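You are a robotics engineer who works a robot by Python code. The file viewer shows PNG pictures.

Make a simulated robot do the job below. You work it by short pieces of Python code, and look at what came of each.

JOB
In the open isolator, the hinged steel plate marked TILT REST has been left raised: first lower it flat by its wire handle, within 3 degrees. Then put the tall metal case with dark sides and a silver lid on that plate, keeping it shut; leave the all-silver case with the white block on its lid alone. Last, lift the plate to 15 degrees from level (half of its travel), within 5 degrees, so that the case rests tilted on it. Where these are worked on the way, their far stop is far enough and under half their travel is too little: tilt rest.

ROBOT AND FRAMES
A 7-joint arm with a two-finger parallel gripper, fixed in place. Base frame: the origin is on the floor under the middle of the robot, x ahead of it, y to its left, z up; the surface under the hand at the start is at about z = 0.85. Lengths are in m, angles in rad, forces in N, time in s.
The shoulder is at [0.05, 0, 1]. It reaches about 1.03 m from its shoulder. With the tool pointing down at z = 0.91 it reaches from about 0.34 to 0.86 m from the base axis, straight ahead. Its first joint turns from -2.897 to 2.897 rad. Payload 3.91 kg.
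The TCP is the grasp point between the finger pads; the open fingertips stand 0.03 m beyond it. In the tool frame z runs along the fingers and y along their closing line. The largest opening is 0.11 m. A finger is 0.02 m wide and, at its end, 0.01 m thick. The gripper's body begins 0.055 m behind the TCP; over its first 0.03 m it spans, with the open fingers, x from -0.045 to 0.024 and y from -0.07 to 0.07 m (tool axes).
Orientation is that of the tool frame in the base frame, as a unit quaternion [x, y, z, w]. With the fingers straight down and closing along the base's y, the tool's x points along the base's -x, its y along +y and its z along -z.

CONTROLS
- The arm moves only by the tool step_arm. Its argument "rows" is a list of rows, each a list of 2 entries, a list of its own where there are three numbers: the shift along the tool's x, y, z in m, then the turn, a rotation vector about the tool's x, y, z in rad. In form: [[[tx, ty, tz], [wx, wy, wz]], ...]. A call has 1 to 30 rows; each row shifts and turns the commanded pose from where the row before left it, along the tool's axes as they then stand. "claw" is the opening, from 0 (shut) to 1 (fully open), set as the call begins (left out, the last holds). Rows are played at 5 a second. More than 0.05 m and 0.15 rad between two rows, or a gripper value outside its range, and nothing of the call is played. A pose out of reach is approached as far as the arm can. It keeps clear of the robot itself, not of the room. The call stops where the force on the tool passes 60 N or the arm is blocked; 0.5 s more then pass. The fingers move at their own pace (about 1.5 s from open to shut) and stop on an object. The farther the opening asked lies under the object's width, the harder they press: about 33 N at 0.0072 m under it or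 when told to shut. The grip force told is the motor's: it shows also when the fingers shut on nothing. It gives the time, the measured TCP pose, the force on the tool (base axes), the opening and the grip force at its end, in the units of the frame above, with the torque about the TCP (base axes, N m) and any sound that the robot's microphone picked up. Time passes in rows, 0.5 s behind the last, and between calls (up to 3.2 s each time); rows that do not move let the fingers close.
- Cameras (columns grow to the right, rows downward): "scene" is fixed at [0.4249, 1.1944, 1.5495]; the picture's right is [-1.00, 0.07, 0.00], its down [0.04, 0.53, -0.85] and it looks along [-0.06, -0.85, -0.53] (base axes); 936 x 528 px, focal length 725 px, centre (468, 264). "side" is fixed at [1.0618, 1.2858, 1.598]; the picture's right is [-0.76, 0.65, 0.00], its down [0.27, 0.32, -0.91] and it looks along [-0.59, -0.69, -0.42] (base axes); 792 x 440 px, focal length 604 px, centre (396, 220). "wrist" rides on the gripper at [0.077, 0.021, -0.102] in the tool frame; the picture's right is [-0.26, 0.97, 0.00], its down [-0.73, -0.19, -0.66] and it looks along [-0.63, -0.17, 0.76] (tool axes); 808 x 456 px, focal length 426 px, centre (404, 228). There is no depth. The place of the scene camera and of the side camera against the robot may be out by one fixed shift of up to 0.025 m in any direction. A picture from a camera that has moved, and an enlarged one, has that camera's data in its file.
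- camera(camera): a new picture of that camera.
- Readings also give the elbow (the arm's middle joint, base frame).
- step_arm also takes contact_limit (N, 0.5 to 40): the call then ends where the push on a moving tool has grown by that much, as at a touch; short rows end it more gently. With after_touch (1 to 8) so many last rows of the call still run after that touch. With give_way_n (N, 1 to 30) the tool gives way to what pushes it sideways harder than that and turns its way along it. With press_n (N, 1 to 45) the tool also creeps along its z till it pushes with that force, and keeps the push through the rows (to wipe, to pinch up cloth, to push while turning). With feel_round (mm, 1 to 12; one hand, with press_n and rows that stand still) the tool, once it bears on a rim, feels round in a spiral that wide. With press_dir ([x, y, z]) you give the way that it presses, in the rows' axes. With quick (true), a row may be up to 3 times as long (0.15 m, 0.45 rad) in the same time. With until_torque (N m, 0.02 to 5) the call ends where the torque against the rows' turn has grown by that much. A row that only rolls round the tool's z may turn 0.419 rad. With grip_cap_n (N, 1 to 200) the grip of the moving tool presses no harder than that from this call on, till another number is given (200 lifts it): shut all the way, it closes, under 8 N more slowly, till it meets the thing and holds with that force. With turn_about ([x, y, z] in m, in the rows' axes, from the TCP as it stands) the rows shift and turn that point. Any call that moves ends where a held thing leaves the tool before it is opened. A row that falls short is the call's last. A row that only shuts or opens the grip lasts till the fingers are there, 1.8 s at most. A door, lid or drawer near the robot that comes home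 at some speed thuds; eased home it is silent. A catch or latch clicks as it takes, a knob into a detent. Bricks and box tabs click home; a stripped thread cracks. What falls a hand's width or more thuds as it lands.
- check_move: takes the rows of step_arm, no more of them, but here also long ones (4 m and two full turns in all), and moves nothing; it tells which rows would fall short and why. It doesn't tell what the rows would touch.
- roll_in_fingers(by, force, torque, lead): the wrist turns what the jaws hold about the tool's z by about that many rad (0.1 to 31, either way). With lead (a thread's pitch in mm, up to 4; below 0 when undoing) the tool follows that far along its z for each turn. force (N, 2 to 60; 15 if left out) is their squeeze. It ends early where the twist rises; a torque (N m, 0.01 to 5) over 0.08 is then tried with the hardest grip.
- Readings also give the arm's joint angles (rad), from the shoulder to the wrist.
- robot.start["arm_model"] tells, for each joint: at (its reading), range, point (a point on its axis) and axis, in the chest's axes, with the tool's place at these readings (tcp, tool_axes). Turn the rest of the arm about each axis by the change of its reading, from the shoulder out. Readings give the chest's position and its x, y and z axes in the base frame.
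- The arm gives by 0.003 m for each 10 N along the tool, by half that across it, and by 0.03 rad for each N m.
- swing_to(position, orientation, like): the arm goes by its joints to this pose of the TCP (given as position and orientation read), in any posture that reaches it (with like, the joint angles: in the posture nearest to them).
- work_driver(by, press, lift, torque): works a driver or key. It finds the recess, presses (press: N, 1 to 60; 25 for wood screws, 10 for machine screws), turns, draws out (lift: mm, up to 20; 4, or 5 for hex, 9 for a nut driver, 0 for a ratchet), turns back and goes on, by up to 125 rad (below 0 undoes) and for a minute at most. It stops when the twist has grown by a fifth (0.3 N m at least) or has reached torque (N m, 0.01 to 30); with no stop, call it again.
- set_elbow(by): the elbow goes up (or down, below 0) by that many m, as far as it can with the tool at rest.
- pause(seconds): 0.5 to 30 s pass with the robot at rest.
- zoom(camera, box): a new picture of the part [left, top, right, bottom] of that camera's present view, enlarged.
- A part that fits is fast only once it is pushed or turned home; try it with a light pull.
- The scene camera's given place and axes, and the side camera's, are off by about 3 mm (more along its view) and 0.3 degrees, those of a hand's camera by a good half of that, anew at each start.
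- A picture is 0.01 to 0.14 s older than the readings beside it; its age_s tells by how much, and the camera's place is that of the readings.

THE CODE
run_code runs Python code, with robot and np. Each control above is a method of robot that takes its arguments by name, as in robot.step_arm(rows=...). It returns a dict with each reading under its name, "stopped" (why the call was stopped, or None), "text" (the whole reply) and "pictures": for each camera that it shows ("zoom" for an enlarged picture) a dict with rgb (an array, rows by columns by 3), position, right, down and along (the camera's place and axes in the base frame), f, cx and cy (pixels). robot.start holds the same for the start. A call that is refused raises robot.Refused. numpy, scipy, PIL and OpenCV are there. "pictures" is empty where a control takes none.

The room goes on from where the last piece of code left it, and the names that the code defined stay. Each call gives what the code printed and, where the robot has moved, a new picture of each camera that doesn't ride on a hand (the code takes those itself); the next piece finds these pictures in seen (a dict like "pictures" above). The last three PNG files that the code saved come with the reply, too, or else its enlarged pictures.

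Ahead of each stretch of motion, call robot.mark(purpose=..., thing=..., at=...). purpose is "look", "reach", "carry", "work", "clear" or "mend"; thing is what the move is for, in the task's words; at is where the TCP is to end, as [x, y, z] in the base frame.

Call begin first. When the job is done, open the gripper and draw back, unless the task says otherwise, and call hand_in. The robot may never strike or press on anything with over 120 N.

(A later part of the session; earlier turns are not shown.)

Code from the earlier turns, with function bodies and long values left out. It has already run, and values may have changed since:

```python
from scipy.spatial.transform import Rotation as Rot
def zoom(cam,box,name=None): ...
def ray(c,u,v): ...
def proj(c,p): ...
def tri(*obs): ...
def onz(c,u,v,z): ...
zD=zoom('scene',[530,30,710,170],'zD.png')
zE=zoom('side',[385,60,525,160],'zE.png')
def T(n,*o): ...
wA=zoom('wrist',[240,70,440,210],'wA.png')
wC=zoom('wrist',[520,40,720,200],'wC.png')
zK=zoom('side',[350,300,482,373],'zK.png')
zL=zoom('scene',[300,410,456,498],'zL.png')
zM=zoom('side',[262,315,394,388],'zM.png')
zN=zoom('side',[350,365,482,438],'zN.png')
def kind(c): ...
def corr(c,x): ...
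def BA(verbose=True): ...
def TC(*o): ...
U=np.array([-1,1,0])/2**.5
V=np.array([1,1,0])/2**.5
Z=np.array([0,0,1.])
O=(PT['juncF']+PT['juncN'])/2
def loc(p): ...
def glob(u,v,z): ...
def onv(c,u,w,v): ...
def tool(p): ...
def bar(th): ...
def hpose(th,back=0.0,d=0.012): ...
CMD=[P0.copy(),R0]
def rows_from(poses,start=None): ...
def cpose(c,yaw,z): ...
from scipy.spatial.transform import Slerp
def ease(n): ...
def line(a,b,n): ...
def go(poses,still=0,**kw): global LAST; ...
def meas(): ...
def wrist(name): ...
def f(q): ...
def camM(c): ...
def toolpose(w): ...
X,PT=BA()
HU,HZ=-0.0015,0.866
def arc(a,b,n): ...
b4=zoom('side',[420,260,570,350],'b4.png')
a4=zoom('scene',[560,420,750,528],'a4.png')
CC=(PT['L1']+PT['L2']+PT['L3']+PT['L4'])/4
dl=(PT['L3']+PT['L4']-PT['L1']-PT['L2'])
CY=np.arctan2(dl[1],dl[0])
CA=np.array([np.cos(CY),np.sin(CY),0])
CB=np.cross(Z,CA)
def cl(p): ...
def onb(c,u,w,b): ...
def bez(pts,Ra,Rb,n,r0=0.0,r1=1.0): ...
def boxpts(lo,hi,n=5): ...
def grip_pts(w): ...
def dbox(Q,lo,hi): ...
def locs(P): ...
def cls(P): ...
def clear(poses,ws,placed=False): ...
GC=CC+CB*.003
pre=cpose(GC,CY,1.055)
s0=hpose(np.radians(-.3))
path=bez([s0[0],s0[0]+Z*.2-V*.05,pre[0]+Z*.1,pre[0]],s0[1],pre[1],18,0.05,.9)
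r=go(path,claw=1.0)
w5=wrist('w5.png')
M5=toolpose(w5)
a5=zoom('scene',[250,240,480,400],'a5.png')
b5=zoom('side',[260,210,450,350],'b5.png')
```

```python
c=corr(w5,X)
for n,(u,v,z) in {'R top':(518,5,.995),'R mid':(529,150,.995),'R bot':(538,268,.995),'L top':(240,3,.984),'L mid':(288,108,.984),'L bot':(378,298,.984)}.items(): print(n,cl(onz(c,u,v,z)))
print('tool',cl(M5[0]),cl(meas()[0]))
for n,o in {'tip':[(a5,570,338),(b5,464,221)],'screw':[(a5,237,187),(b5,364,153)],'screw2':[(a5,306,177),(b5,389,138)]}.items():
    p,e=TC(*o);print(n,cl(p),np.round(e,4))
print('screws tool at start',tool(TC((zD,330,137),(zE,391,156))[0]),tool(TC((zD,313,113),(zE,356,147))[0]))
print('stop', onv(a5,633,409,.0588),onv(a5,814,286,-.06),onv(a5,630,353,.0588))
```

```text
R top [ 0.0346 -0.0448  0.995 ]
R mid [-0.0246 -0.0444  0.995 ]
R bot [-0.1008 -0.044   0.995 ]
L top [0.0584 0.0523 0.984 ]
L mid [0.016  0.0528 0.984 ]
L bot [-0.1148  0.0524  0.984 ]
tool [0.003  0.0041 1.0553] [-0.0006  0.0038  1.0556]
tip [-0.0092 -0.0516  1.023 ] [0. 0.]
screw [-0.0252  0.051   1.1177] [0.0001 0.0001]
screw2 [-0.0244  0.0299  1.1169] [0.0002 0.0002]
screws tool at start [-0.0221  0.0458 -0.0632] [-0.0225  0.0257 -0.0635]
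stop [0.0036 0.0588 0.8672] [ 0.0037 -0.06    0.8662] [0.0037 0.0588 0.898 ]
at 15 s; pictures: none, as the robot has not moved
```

```python
r=go(line(CMD,cpose(GC,CY,.956),7))
assert r['stopped'] is None and np.linalg.norm(r['wrist_force'])<3
r=go([],still=2,claw=0.0)
w6=wrist('w6.png')
b6=zoom('side',[260,250,460,420],'b6.png')
```

```text
t: 16.7
position: [0.5128, 0.5368, 0.9561]
orientation: [0.785, -0.62, 0.0, 0.001]
wrist_force: [0.2, 0.8, -0.1]
moment: [0.03, 0.01, -0.02]
gripper_width: 0.1095
grasp_force: 0.1
joint angles: [-0.75, 0.785, 0.197, 1.171, -0.147, 1.201, -0.86]
elbow: [0.2798, 0.2278, 1.2697]
joints allow a turn about the tool's z of: [4.363, -2.443]
chest position: [0.0009, -0.0007, 0.9999]
chest axes: [[1.0, 0.0004, -0.0001], [-0.0004, 1.0, -0.0001], [0.0001, 0.0001, 1.0]]
stopped None loc [0.0603 0.217  0.9561] err [0.0012 0.0001 0.0001] [-0.0016  0.0012 -0.0009] F uvz [ 0.4243  0.7071 -0.1   ]
t: 18.3
position: [0.5115, 0.5366, 0.9566]
orientation: [0.785, -0.619, 0.0, 0.001]
wrist_force: [-0.3, -0.2, 0.7]
mean force: [-0.32, -0.17, 0.62]
moment: [0.06, -0.09, -0.06]
gripper_width: 0.0918
grasp_force: 32.8
joint angles: [-0.75, 0.782, 0.197, 1.173, -0.147, 1.201, -0.86]
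elbow: [0.2813, 0.2271, 1.2702]
joints allow a turn about the tool's z of: [4.363, -2.443]
chest position: [0.0008, -0.0007, 0.9999]
chest axes: [[1.0, 0.0004, 0.0], [-0.0004, 1.0, -0.0001], [0.0, 0.0001, 1.0]]
stopped None loc [0.0611 0.216  0.9566] err [-0.0001 -0.0001  0.0006] [-0.0016  0.0012 -0.0024] F uvz [ 0.0707 -0.3536  0.7   ]
at 18 s; pictures: scene, side, w6.png, b6.png
```

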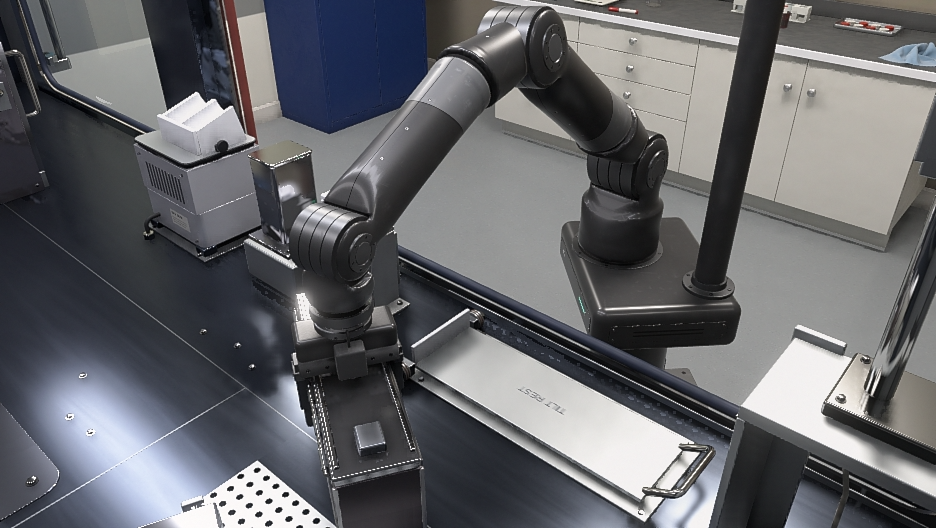

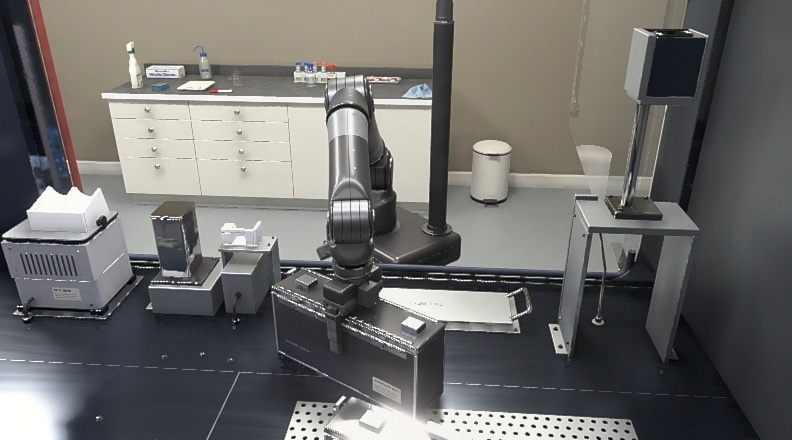

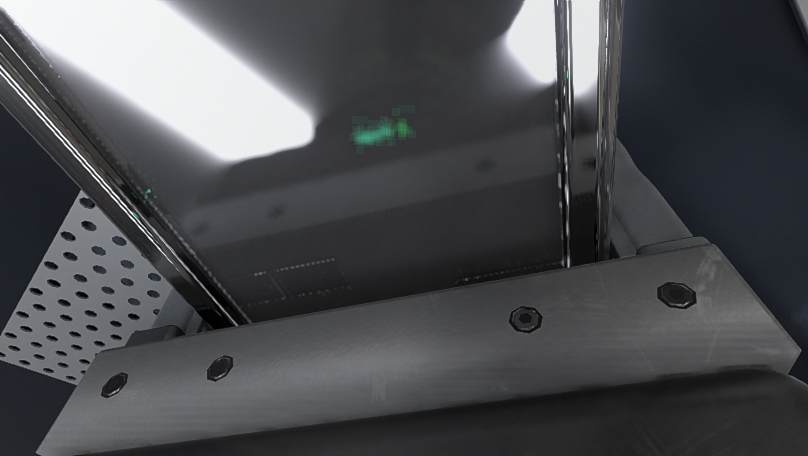

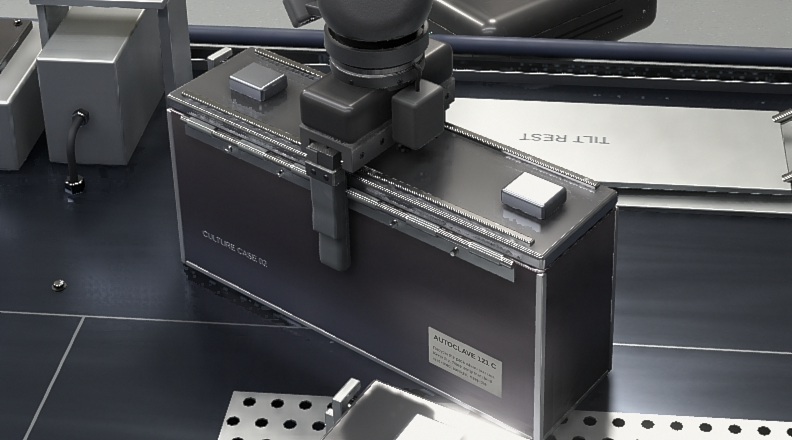

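```python
robot.mark(purpose='carry',thing='tall metal case with dark sides and a silver lid',at=glob(.172,.002,.976).tolist())
r=go(line(CMD,cpose(GC,CY,1.03),7))
a7=zoom('scene',[280,370,470,490],'a7.png')
b7=zoom('side',[255,220,465,410],'b7.png')
c7=zoom('side',[255,225,387,298],'c7.png')
```

```text
t: 20.2
position: [0.5122, 0.5386, 1.0314]
orientation: [0.785, -0.619, -0.001, 0.0]
wrist_force: [-0.4, -1.1, -13.8]
moment: [-0.01, 0.02, -0.01]
gripper_width: 0.0918
grasp_force: 32.5
joint angles: [-0.752, 0.738, 0.209, 1.063, -0.141, 1.354, -0.867]
elbow: [0.2724, 0.2177, 1.284]
joints allow a turn about the tool's z of: [4.189, -2.443]
chest position: [0.001, -0.0005, 0.9999]
chest axes: [[1.0, 0.0004, -0.0003], [-0.0004, 1.0, -0.0003], [0.0003, 0.0003, 1.0]]
stopped None loc [0.062  0.2179 1.0314] err [0.0006 0.0019 0.0014] [-0.0012 -0.0016 -0.0024] F uvz [ -0.495   -1.0607 -13.8   ]
at 20 s; pictures: scene, side, a7.png, b7.png, c7.png
```

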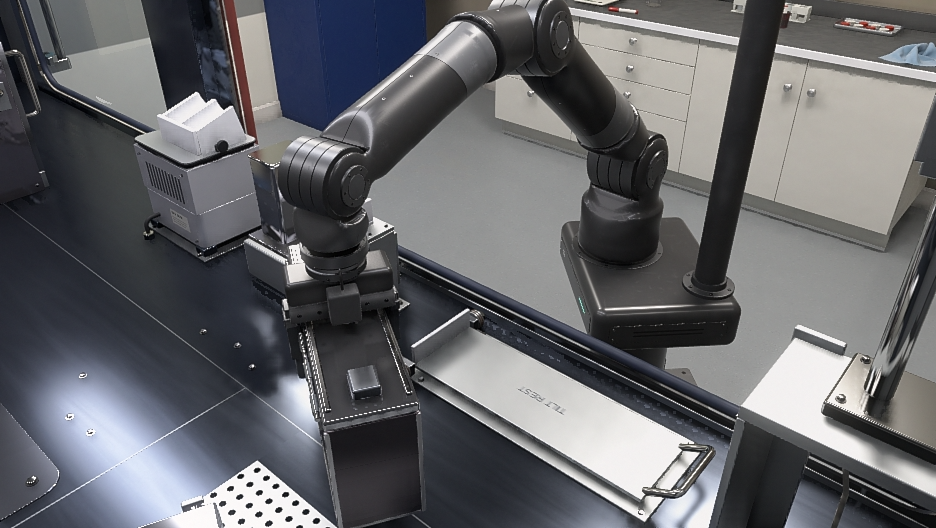

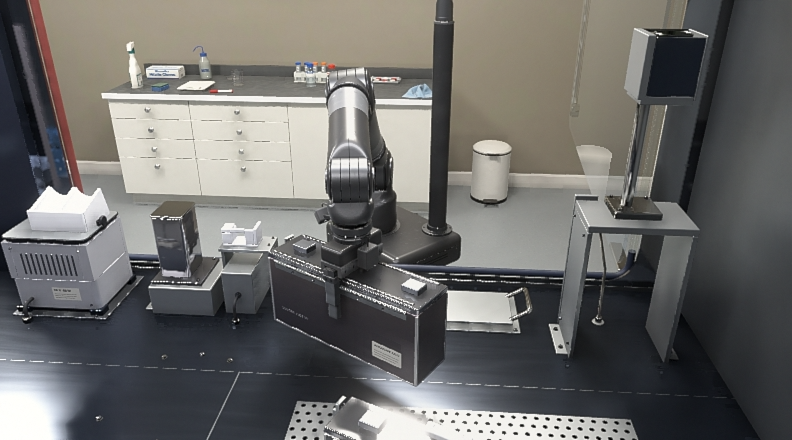

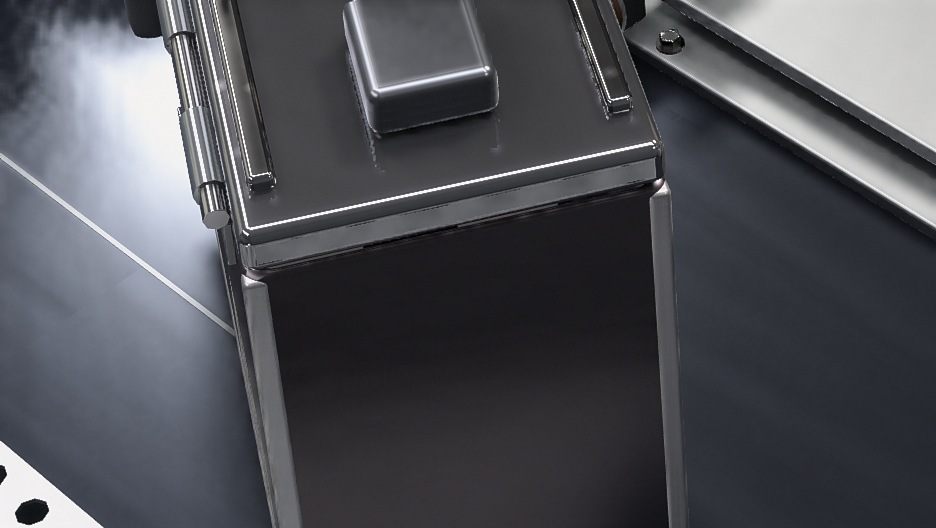

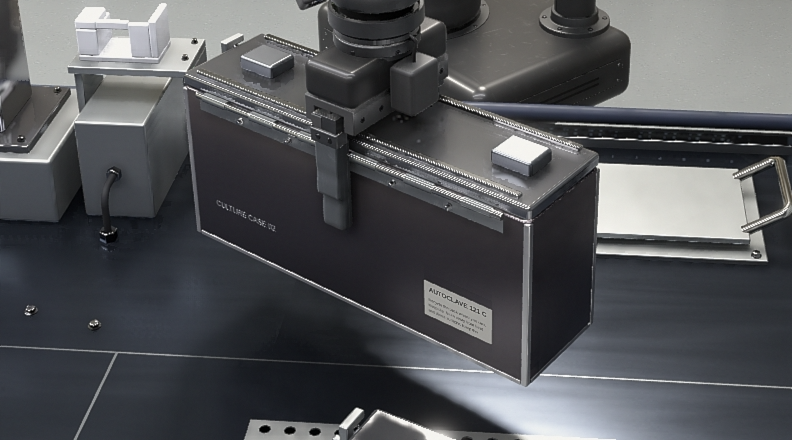

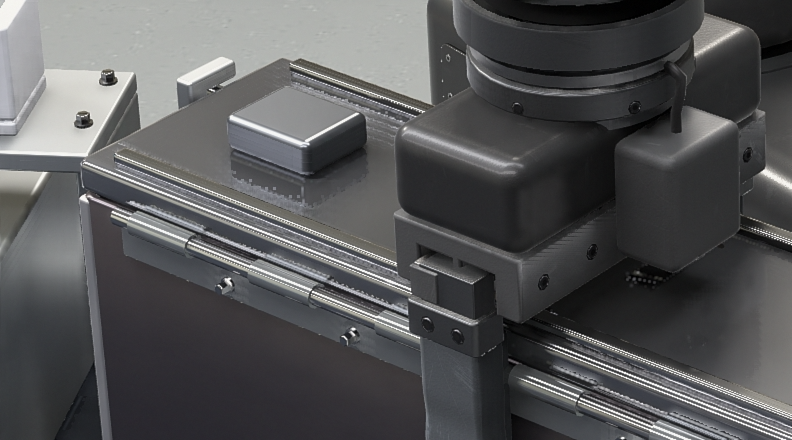

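```python
for n,o in {'L1':[(a7,245,238),(b7,529,209)],'L2':[(a7,659,146),(b7,598,154)]}.items():
    p,e=TC(*o);print(n,cl(p),np.round(e,4))
print('L3',onb(c7,82,161,.0438),'bottom',onb(b7,199,231,.045),onb(b7,525,386,.045))
zb=min(onb(b7,199,231,.045)[2],onb(b7,525,386,.045)[2]);assert zb>0.912
tgt=cpose(glob(.175,.002,0),-np.pi/4,1.012)
path=bez([CMD[0],CMD[0]*.7+tgt[0]*.3+Z*.015,tgt[0]+Z*.035,tgt[0]],CMD[1],tgt[1],13,0,.92)
r=go(path)
a8=zoom('scene',[375,280,531,390],'a8.png')
a8b=zoom('scene',[520,320,760,528],'a8b.png')
b8=zoom('side',[320,190,550,345],'b8.png')
```

```text
L1 [-0.1647  0.0449  1.0693] [0.0002 0.0002]
L2 [-0.1643 -0.0422  1.0697] [0.0001 0.0001]
L3 [0.1669 0.0438 1.0677] bottom [0.1668 0.045  0.9195] [-0.164   0.045   0.9209]
t: 23.2
position: [0.2789, 0.467, 1.0135]
orientation: [0.924, -0.382, 0.001, 0.003]
wrist_force: [-1.0, 0.8, -12.6]
moment: [0.03, 0.01, -0.03]
gripper_width: 0.0918
grasp_force: 33.0
joint angles: [-0.773, 0.311, 0.408, 1.824, -0.143, 1.038, -1.121]
elbow: [0.1559, 0.1255, 1.3888]
joints allow a turn about the tool's z of: [4.363, -2.618]
chest position: [0.0009, -0.0006, 0.9999]
chest axes: [[1.0, 0.0004, -0.0002], [-0.0004, 1.0, -0.0003], [0.0002, 0.0003, 1.0]]
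stopped None loc [0.1763 0.0023 1.0135] err [-0.0007  0.0011  0.0015] [-0.0048  0.0041 -0.0014] F uvz [  1.2728  -0.1414 -12.6   ]
at 23 s; pictures: scene, side, a8.png, a8b.png, b8.png
```

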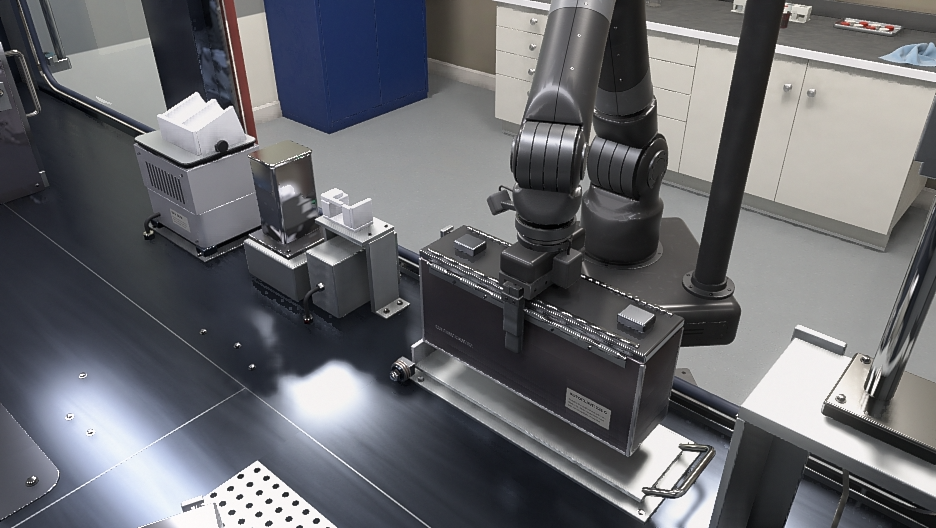

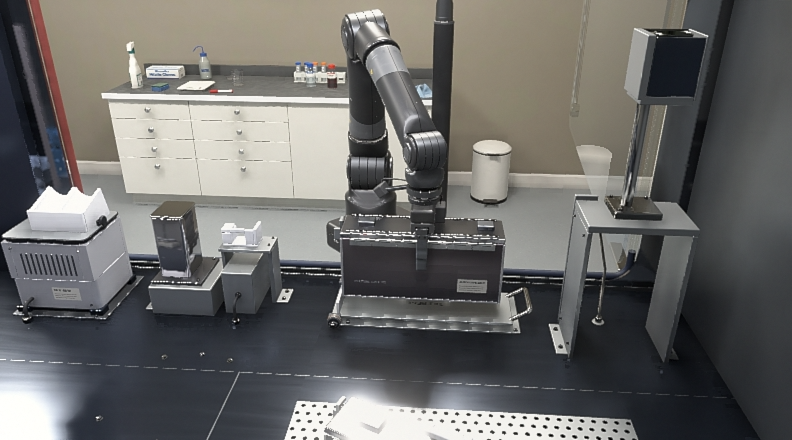

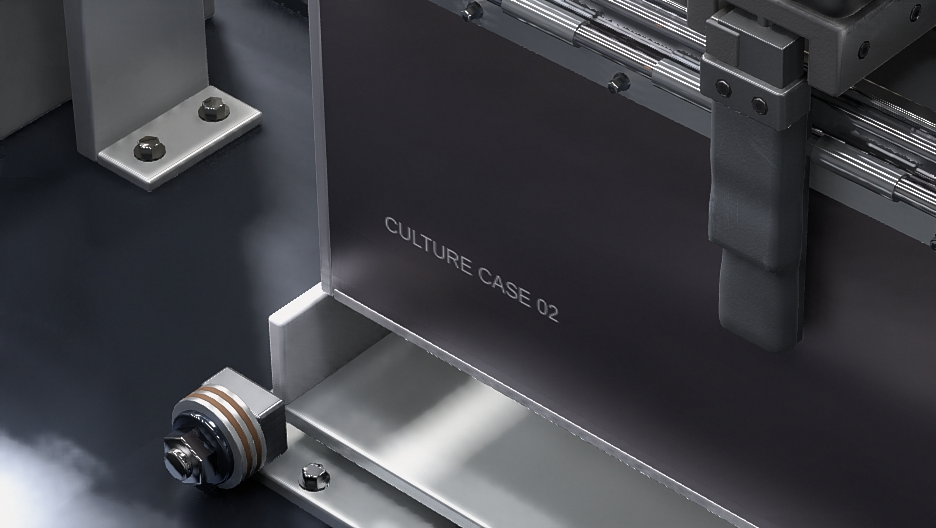

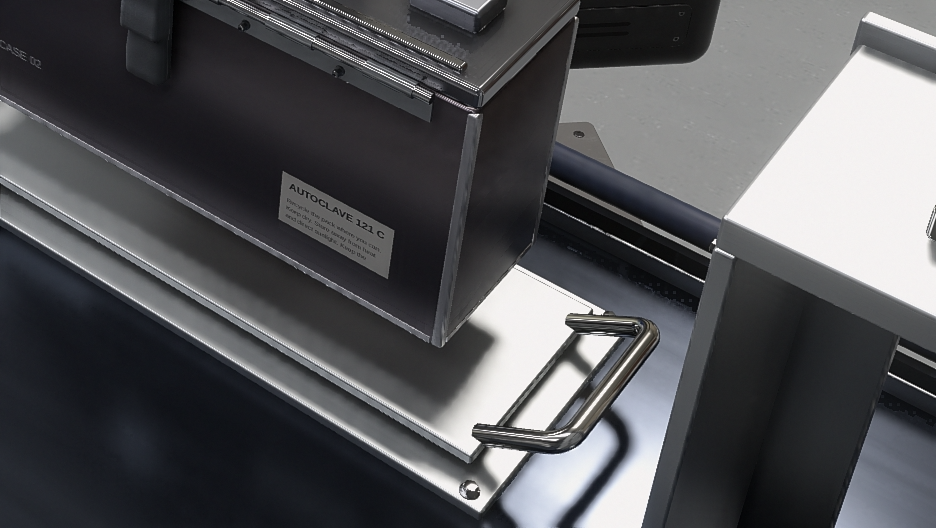

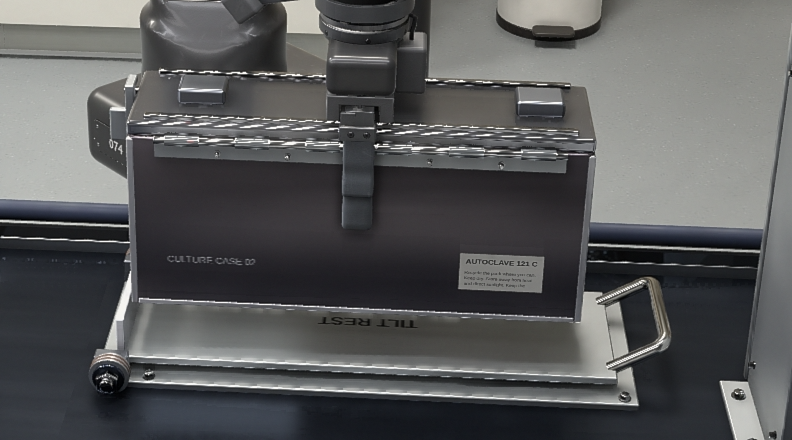

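```python
c8=zoom('side',[300,262,432,335],'c8.png')
for n,o in {'case bot hinge end':[(a8,325,293),(b8,134,301)],'case bot handle end':[(a8b,440,347),(b8,580,321)],'stop top':[(a8,279,324),(b8,123,320)],'stop junc':[(a8,286,405),(b8,128,357)],'plate corner':[(a8b,469,456),(b8,617,378)],'nut':[(a8,177,465),(b8,107,382)]}.items():
    p,e=TC(*o);print(n,loc(p),np.round(e,4))
```

```text
case bot hinge end [0.0105 0.0471 0.9057] [0.0005 0.0005]
case bot handle end [0.3391 0.0442 0.9036] [0.0002 0.0002]
stop top [0.0037 0.0598 0.8975] [0.0001 0.0001]
stop junc [0.006  0.0609 0.8673] [0.0014 0.0014]
plate corner [0.3675 0.0586 0.8653] [0.0001 0.0001]
nut [-0.0022  0.0979  0.867 ] [0.0013 0.0013]
at 23 s; pictures: c8.png
```

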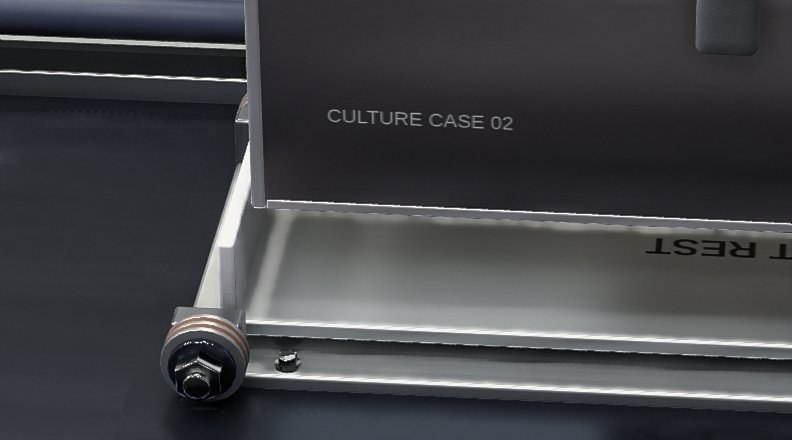

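```python
r=go(line(CMD,cpose(glob(.172,.0,0),-np.pi/4,.968),8),contact_limit=9)
a9=zoom('scene',[375,310,531,420],'a9.png')
b9=zoom('side',[320,195,550,345],'b9.png')
```

```text
t: 25.7
position: [0.2812, 0.4644, 0.975]
orientation: [0.924, -0.382, 0.0, 0.002]
wrist_force: [-0.7, -0.5, -11.1]
moment: [0.08, -0.04, 0.02]
gripper_width: 0.0918
grasp_force: 33.1
joint angles: [-0.775, 0.349, 0.401, 1.878, -0.166, 0.949, -1.103]
elbow: [0.163, 0.1382, 1.3838]
joints allow a turn about the tool's z of: [4.712, -2.618]
chest position: [0.0009, -0.0006, 0.9999]
chest axes: [[1.0, 0.0004, -0.0002], [-0.0004, 1.0, -0.0003], [0.0002, 0.0003, 1.0]]
stopped in row 8: the force on the tool changed by as much as was asked; the commanded pose now lies on the row's line, as far along as the tool got
stopped stopped in row 8: the force on the tool changed by as much as was asked; the commanded pose now lies on the row's line, as far along as the tool got loc [0.1729 0.0021 0.975 ] err [0.0009 0.0021 0.007 ] [-0.0037  0.0015 -0.0014] F uvz [  0.1414  -0.8485 -11.1   ]
at 26 s; pictures: scene, side, a9.png, b9.png
```

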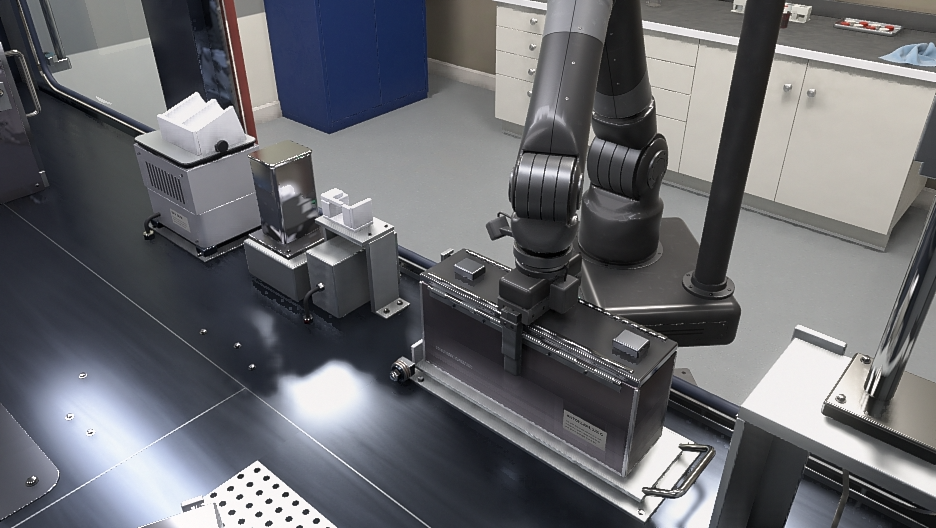

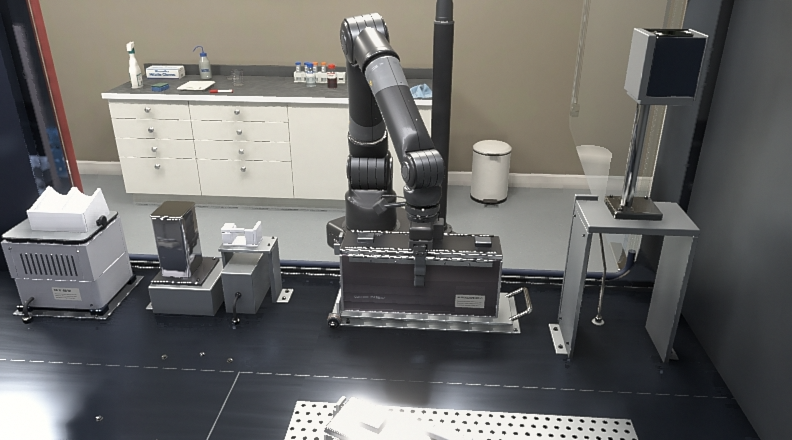

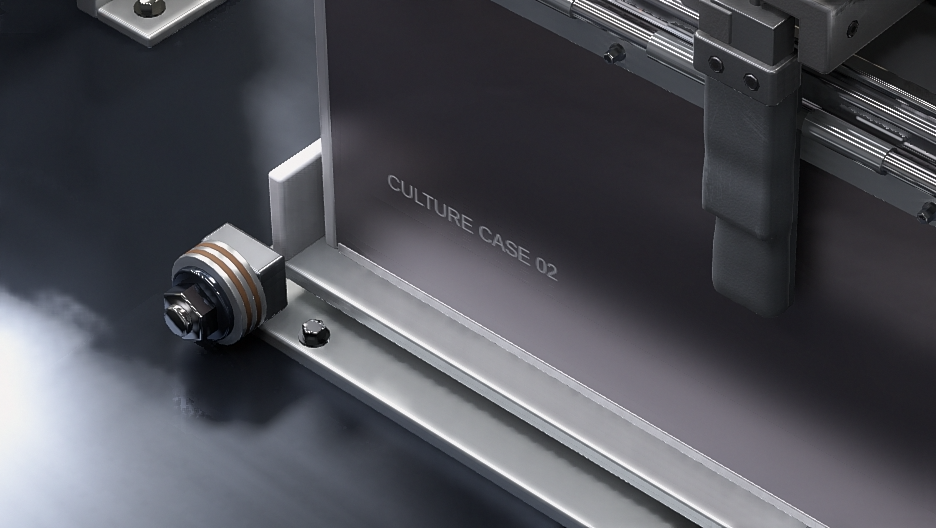

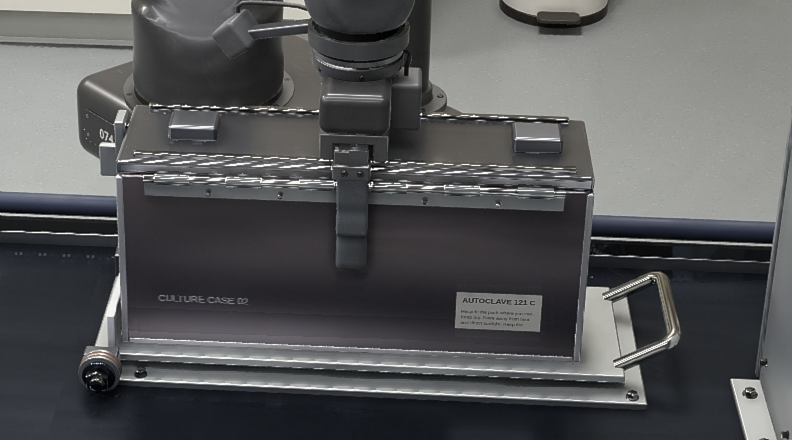

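```python
print(loc(TC((a9,331,247),(b9,124,342))[0]),onv(b9,579,362,.044))
CMD[0],CMD[1]=cpose(glob(.1723,.0003,0),-np.pi/4,.974)
keep=list(CMD)
TH0=np.radians(-.3)
up=cpose(glob(.1723,.0003,0),-np.pi/4,1.066)
preh=hpose(TH0,.04);zt=preh[1].apply([0,0,1])
path=bez([up[0],up[0]+Z*.04+U*.04,glob(.43,-.07,1.13),preh[0]-zt*.09,preh[0]],up[1],preh[1],20,0,.93)
CMD[0],CMD[1]=up
allp=path+line(preh,hpose(TH0),4)
clear(allp,np.maximum(.11-.012*np.arange(len(allp)),.033),placed=True)
CMD[0],CMD[1]=keep
```

```text
[0.0073 0.0435 0.8646] [0.3366 0.044  0.8656]
[ 0.1808 -0.0004  1.0725] stand 0.239 head 0.261 case 0.013 plate 0.175 | 0.011 0.031
[ 0.1925 -0.0024  1.0786] stand 0.228 head 0.251 case 0.017 plate 0.180 | 0.013 0.043
[ 0.2069 -0.0054  1.0838] stand 0.214 head 0.238 case 0.022 plate 0.184 | 0.016 0.056
[ 0.2235 -0.0092  1.0882] stand 0.198 head 0.224 case 0.025 plate 0.188 | 0.018 0.070
[ 0.2419 -0.0137  1.0915] stand 0.180 head 0.208 case 0.028 plate 0.191 | 0.019 0.084
[ 0.2619 -0.0187  1.0935] stand 0.161 head 0.191 case 0.029 plate 0.192 | 0.021 0.097
[ 0.283  -0.0241  1.0939] stand 0.142 head 0.174 case 0.029 plate 0.192 | 0.022 0.109
[ 0.3049 -0.0297  1.0924] stand 0.123 head 0.157 case 0.027 plate 0.190 | 0.023 0.118
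[ 0.3272 -0.0351  1.0885] stand 0.105 head 0.140 case 0.023 plate 0.186 | 0.023 0.124
[ 0.3491 -0.0402  1.0818] stand 0.089 head 0.123 case 0.023 plate 0.178 | 0.023 0.127
[ 0.3699 -0.0445  1.0718] stand 0.076 head 0.108 case 0.018 plate 0.168 | 0.023 0.126
[ 0.3884 -0.0476  1.0582] stand 0.066 head 0.096 case 0.020 plate 0.158 | 0.023 0.121
[ 0.4032 -0.0488  1.0411] stand 0.060 head 0.086 case 0.033 plate 0.145 | 0.023 0.112
[ 0.4134 -0.0479  1.0219] stand 0.055 head 0.081 case 0.039 plate 0.131 | 0.022 0.101
[ 0.419  -0.0451  1.0022] stand 0.051 head 0.080 case 0.045 plate 0.113 | 0.021 0.088
[ 0.4209 -0.0411  0.9835] stand 0.046 head 0.080 case 0.043 plate 0.095 | 0.019 0.073
[ 0.4205 -0.0363  0.9666] stand 0.040 head 0.082 case 0.040 plate 0.079 | 0.018 0.059
[ 0.4187 -0.0313  0.9519] stand 0.036 head 0.085 case 0.038 plate 0.064 | 0.016 0.039
[ 0.4163 -0.0263  0.9398] stand 0.032 head 0.083 case 0.035 plate 0.052 | 0.013 0.000
[ 0.4139 -0.022   0.9302] stand 0.029 head 0.079 case 0.032 plate 0.042 | 0.011 0.000
[ 0.412  -0.0185  0.9231] stand 0.028 head 0.076 case 0.030 plate 0.034 | 0.008 0.000
[ 0.4092 -0.0135  0.9127] stand 0.026 head 0.073 case 0.027 plate 0.024 | 0.012 0.000
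[ 0.4063 -0.0085  0.9023] stand 0.026 head 0.072 case 0.023 plate 0.013 | 0.012 0.000
[ 0.4044 -0.0051  0.8952] stand 0.026 head 0.073 case 0.021 plate 0.006 | 0.008 0.000
at 26 s; pictures: none, as the robot has not moved
```

```python
robot.mark(purpose='clear',thing='tall metal case with dark sides and a silver lid',at=up[0].tolist())
r=go([],still=1,claw=1.0)
assert r['gripper_width']>0.105 and np.linalg.norm(r['wrist_force'])<4
r=go(line(CMD,up,5))
assert r['stopped'] is None and np.linalg.norm(r['wrist_force'])<3
robot.mark(purpose='reach',thing='wire handle of the tilt rest',at=hpose(TH0)[0].tolist())
path=bez([up[0],up[0]+Z*.05+U*.04,glob(.43,-.07,1.13),preh[0]-zt*.09,preh[0]],up[1],preh[1],18,0,.93)
r=go(path,claw=0.3)
w10=wrist('w10.png')
a10=zoom('scene',[560,400,770,528],'a10.png')
b10=zoom('side',[440,200,620,350],'b10.png')
print(proj(corr(w10,X),bar(TH0)),proj(corr(w10,X),bar(TH0)+V*.04),proj(corr(w10,X),bar(TH0)-V*.04),proj(corr(a10,X),bar(TH0)),proj(corr(b10,X),bar(TH0)))
```

```text
t: 26.7
position: [0.2813, 0.4645, 0.9749]
orientation: [0.924, -0.382, 0.0, 0.002]
wrist_force: [1.2, 0.0, -0.5]
mean force: [-0.08, -0.57, -2.49]
moment: [0.04, -0.04, -0.02]
gripper_width: 0.1098
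grasp_force: 0.1
joint angles: [-0.775, 0.351, 0.403, 1.876, -0.168, 0.949, -1.103]
elbow: [0.163, 0.1382, 1.3838]
joints allow a turn about the tool's z of: [4.712, -2.618]
chest position: [0.0008, -0.0007, 0.9999]
chest axes: [[1.0, 0.0004, 0.0], [-0.0004, 1.0, -0.0001], [0.0, 0.0001, 1.0]]
stopped None loc [0.1729 0.0022 0.9749] err [0.001  0.0017 0.0009] [-0.0037  0.0015 -0.0014] F uvz [-0.8485  0.8485 -0.5   ]
t: 28.1
position: [0.2808, 0.4641, 1.0672]
orientation: [0.924, -0.382, 0.0, 0.002]
wrist_force: [-0.4, 0.1, 0.8]
moment: [0.02, 0.04, -0.01]
gripper_width: 0.1098
grasp_force: 0.0
joint angles: [-0.747, 0.255, 0.429, 1.754, -0.115, 1.159, -1.145]
elbow: [0.1416, 0.1083, 1.4026]
joints allow a turn about the tool's z of: [4.363, -1.92]
chest position: [0.0008, -0.0007, 0.9999]
chest axes: [[1.0, 0.0004, 0.0], [-0.0004, 1.0, -0.0001], [0.0, 0.0001, 1.0]]
stopped None loc [0.1729 0.0016 1.0672] err [0.0005 0.0013 0.0012] [-0.0037  0.0015 -0.0014] F uvz [ 0.3536 -0.2121  0.8   ]
t: 32.2
position: [0.0938, 0.6168, 0.9303]
orientation: [-0.399, 0.882, -0.038, 0.249]
wrist_force: [-0.9, 0.4, 1.1]
moment: [-0.04, -0.02, 0.02]
gripper_width: 0.0325
grasp_force: 0.0
joint angles: [-1.52, 0.574, 0.188, 1.695, -0.775, 0.949, 1.314]
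elbow: [0.0567, 0.2599, 1.3337]
joints allow a turn about the tool's z of: [1.92, -4.538]
chest position: [0.0008, -0.0007, 0.9999]
chest axes: [[1.0, 0.0004, 0.0], [-0.0004, 1.0, -0.0001], [0.0, 0.0001, 1.0]]
stopped None loc [ 0.4131 -0.0227  0.9303] err [ 0.0001 -0.0011  0.0001] [-0.0001 -0.0025 -0.0044] F uvz [ 0.9192 -0.3536  1.1   ]
[403.8843 137.2491] [422.883  184.5051] [374.8485  65.0276] [588.3382 301.4934] [387.2027 295.5828]
at 32 s; pictures: scene, side, w10.png, a10.png, b10.png
```

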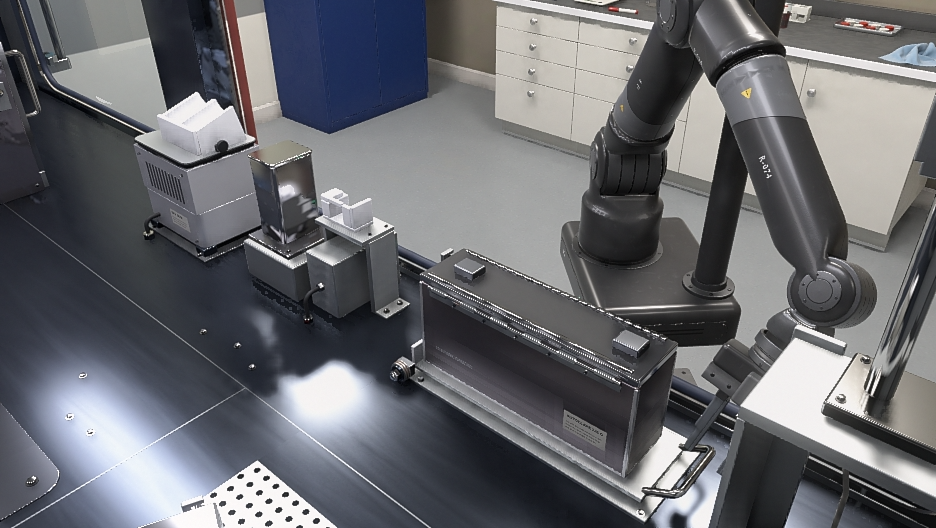

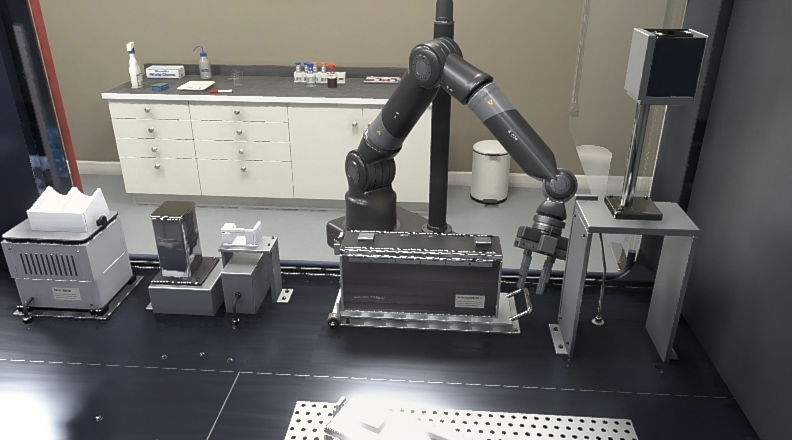

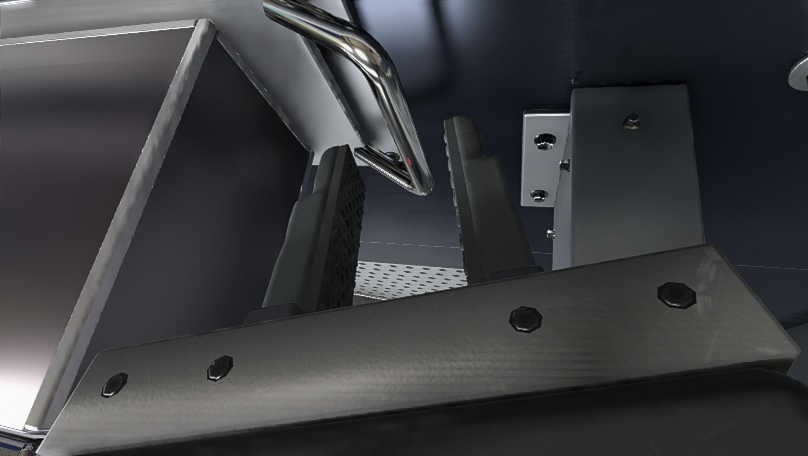

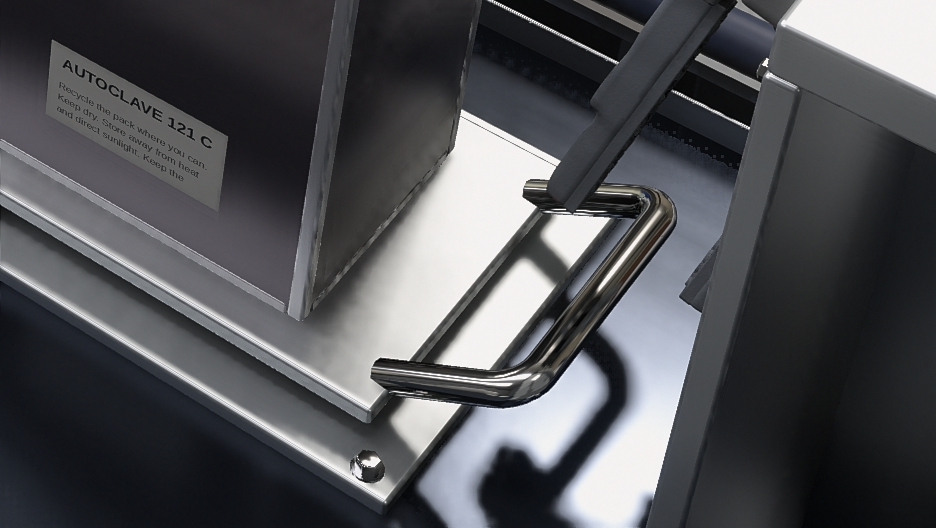

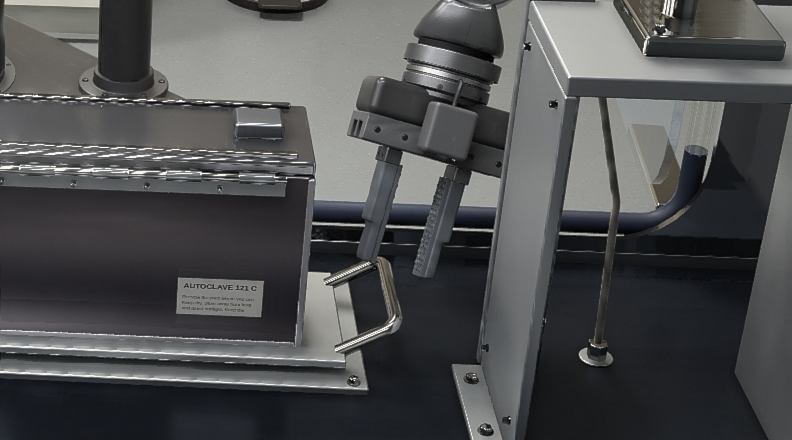

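```python
r=go(line(CMD,hpose(TH0,d=.010),4))
assert r['stopped'] is None and np.linalg.norm(r['wrist_force'])<3
r=go([],still=1,claw=0.0)
assert 0.007<r['gripper_width']<0.013 and np.linalg.norm(r['wrist_force'])<12
robot.mark(purpose='work',thing='tilt rest (lift it to 15 degrees by its wire handle)',at=hpose(np.radians(15),d=.010)[0].tolist())
r=go([hpose(np.radians(-.3+15.7*s),d=.010) for s in ease(15)])
w11=wrist('w11.png')
a11=zoom('scene',[560,350,770,478],'a11.png')
b11=zoom('side',[440,220,590,320],'b11.png')
```

```text
t: 33.4
position: [0.1138, 0.6231, 0.8934]
orientation: [-0.399, 0.882, -0.038, 0.249]
wrist_force: [-0.1, -0.4, -0.1]
moment: [0.02, 0.02, -0.02]
gripper_width: 0.0325
grasp_force: 0.1
joint angles: [-1.504, 0.632, 0.162, 1.698, -0.81, 0.883, 1.335]
elbow: [0.0604, 0.2793, 1.3137]
joints allow a turn about the tool's z of: [1.92, -4.538]
chest position: [0.0008, -0.0007, 0.9999]
chest axes: [[1.0, 0.0004, 0.0], [-0.0004, 1.0, -0.0001], [0.0, 0.0001, 1.0]]
stopped None loc [ 0.4034 -0.0041  0.8934] err [ 0.0004 -0.0002 -0.0001] [-0.0001 -0.0025 -0.0044] F uvz [-0.2121 -0.3536 -0.1   ]
t: 34.6
position: [0.1134, 0.6236, 0.8937]
orientation: [-0.395, 0.883, -0.039, 0.251]
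wrist_force: [-1.2, 2.4, -1.2]
mean force: [-0.55, 0.73, 0.08]
moment: [0.1, -0.11, -0.25]
gripper_width: 0.0099
grasp_force: 33.5
joint angles: [-1.508, 0.634, 0.161, 1.695, -0.81, 0.887, 1.34]
elbow: [0.0615, 0.2796, 1.3176]
joints allow a turn about the tool's z of: [1.92, -4.538]
chest position: [0.0008, -0.0006, 0.9999]
chest axes: [[1.0, 0.0004, 0.0], [-0.0004, 1.0, -0.0002], [0.0, 0.0002, 1.0]]
stopped None loc [ 0.4041 -0.004   0.8937] err [0.     0.0003 0.0002] [ 0.0052 -0.0044  0.0032] F uvz [ 2.5456  0.8485 -1.2   ]
t: 38.0
position: [0.1275, 0.6093, 0.9953]
orientation: [-0.371, 0.904, 0.083, 0.197]
wrist_force: [-6.7, 6.6, -14.8]
moment: [-0.02, 0.18, -0.29]
gripper_width: 0.0099
grasp_force: 33.3
joint angles: [-1.326, 0.396, 0.264, 1.78, -0.6, 0.745, 1.178]
elbow: [0.0893, 0.1947, 1.3724]
joints allow a turn about the tool's z of: [2.094, -4.538]
chest position: [0.0007, -0.0003, 0.9999]
chest axes: [[1.0, 0.0004, 0.0001], [-0.0004, 1.0, -0.0006], [-0.0001, 0.0006, 1.0]]
heard: click
stopped None loc [ 0.384  -0.0041  0.9953] err [-0.0018  0.0019 -0.0068] [0.0052 0.0056 0.0038] F uvz [  9.4045  -0.0707 -14.8   ]
at 38 s; pictures: scene, side, w11.png, a11.png, b11.png
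```

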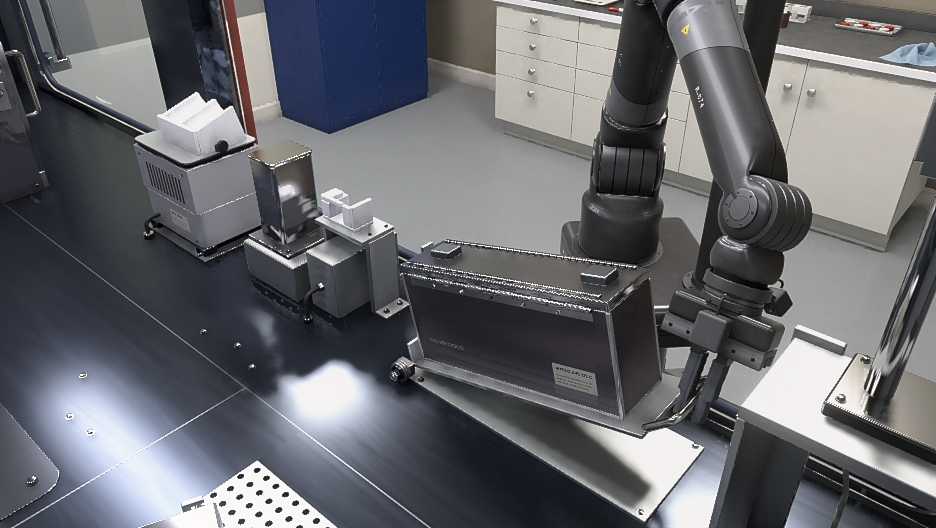

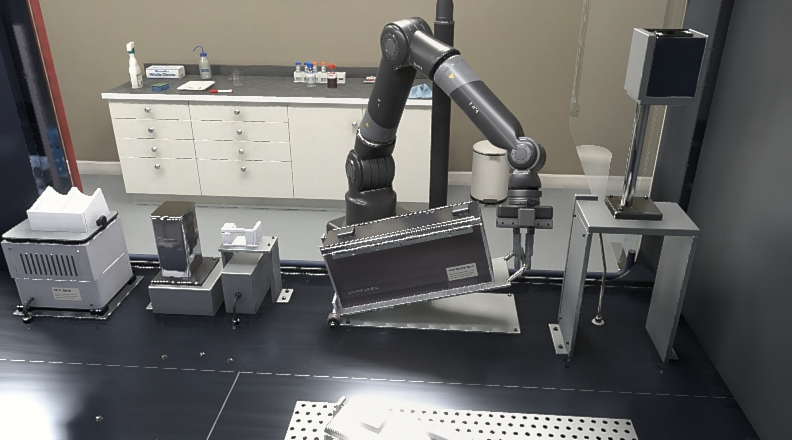

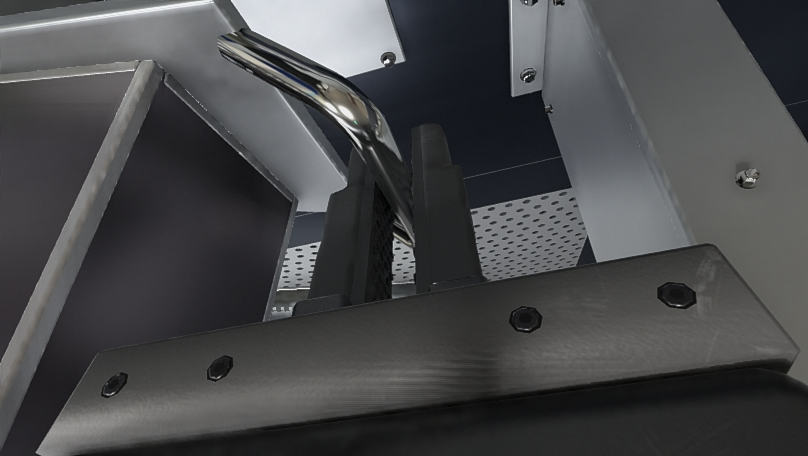

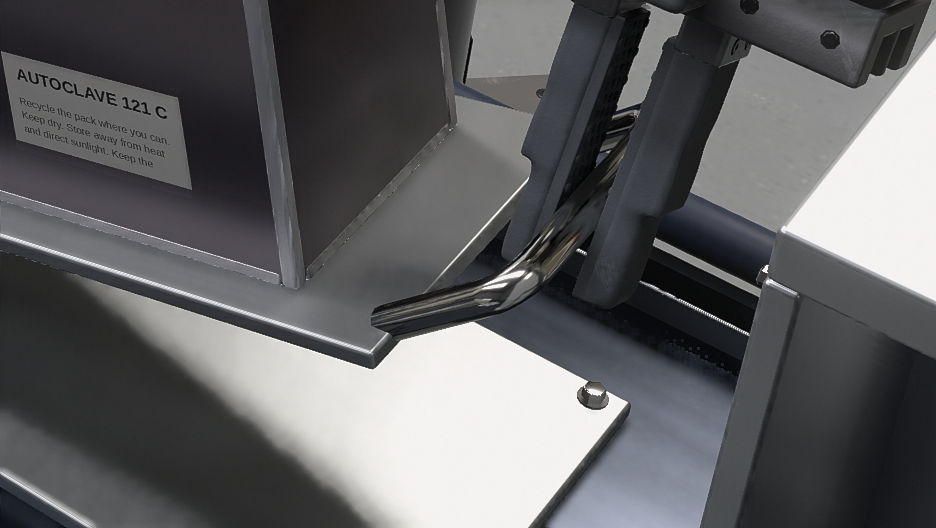

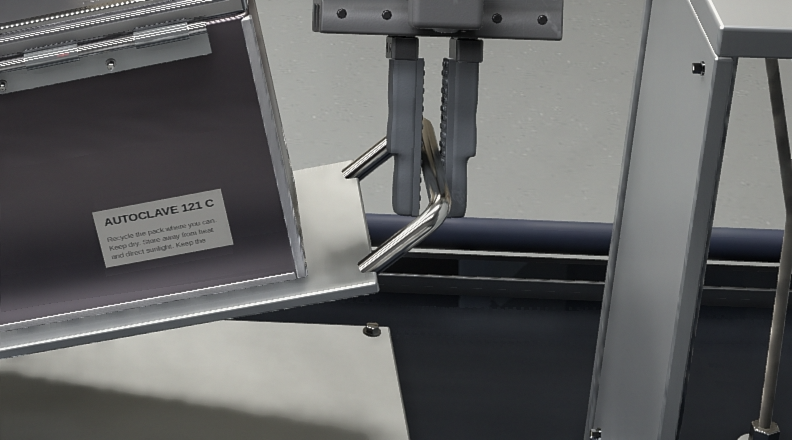

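```python
def ang(*o):
    p,e=TC(*o);q=loc(p);print(q,np.round(e,4),'angle',np.degrees(np.arctan2(q[2]-HZ,q[0]-HU)))
ang((a11,372,353),(b11,377,281))
```

```text
[0.3558 0.0576 0.9585] [0.0002 0.0002] angle 14.512106350124796
at 38 s; pictures: none, as the robot has not moved
```

```python
th=np.radians(14.5)
s0=hpose(th,d=.010);end=hpose(th,back=.16)
robot.mark(purpose='clear',thing='wire handle of the tilt rest',at=end[0].tolist())
r=go([s0])
assert r['wrist_force'][2]>-4, 'hinge has not taken the load'
r=go([],still=1,claw=0.3)
assert r['gripper_width']>0.025
CMDk=list(CMD)
r=go(line(CMD,end,8),claw=0.6)
a12=zoom('scene',[560,350,770,478],'a12.png')
b12=zoom('side',[440,220,590,320],'b12.png')
c12=zoom('side',[295,180,555,345],'c12.png')
```

```text
t: 38.4
position: [0.1275, 0.6093, 0.9955]
orientation: [-0.372, 0.903, 0.077, 0.2]
wrist_force: [-1.3, 4.3, -1.6]
moment: [-0.05, 0.21, -0.3]
gripper_width: 0.0099
grasp_force: 33.8
joint angles: [-1.335, 0.401, 0.26, 1.773, -0.609, 0.761, 1.182]
elbow: [0.087, 0.1959, 1.3701]
joints allow a turn about the tool's z of: [2.094, -4.538]
chest position: [0.0008, -0.0006, 0.9999]
chest axes: [[1.0, 0.0004, 0.0], [-0.0004, 1.0, -0.0002], [0.0, 0.0002, 1.0]]
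stopped None loc [ 0.384  -0.0041  0.9955] err [-0.0003  0.0005 -0.0006] [0.0034 0.0045 0.005 ] F uvz [ 3.9598  2.1213 -1.6   ]
t: 39.9
position: [0.1275, 0.6095, 0.9956]
orientation: [-0.371, 0.904, 0.076, 0.199]
wrist_force: [0.1, 0.5, 0.4]
mean force: [-0.02, 0.06, 0.38]
moment: [-0.01, -0.01, 0.0]
gripper_width: 0.0328
grasp_force: 0.0
joint angles: [-1.335, 0.401, 0.26, 1.772, -0.609, 0.763, 1.183]
elbow: [0.0848, 0.198, 1.3711]
joints allow a turn about the tool's z of: [2.094, -4.538]
chest position: [0.0008, -0.0007, 0.9999]
chest axes: [[1.0, 0.0004, 0.0], [-0.0004, 1.0, -0.0001], [0.0, 0.0001, 1.0]]
stopped None loc [ 0.3841 -0.004   0.9956] err [-0.0003  0.0007 -0.0005] [0.0051 0.0073 0.0073] F uvz [0.2828 0.4243 0.4   ]
t: 42.0
position: [0.078, 0.5608, 1.1449]
orientation: [-0.374, 0.902, 0.078, 0.2]
wrist_force: [-0.6, -1.0, -0.4]
moment: [0.03, -0.03, 0.0]
gripper_width: 0.0656
grasp_force: 0.1
joint angles: [-1.333, 0.175, 0.346, 1.698, -0.459, 1.045, 1.065]
elbow: [0.0633, 0.1093, 1.4097]
joints allow a turn about the tool's z of: [1.92, -4.189]
chest position: [0.0008, -0.0007, 0.9999]
chest axes: [[1.0, 0.0004, 0.0], [-0.0004, 1.0, -0.0001], [0.0, 0.0001, 1.0]]
stopped None loc [ 0.3847 -0.0734  1.1449] err [-0.0005 -0.0005  0.002 ] [0.0007 0.0036 0.0011] F uvz [-0.2828 -1.1314 -0.4   ]
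at 42 s; pictures: scene, side, a12.png, b12.png, c12.png
```

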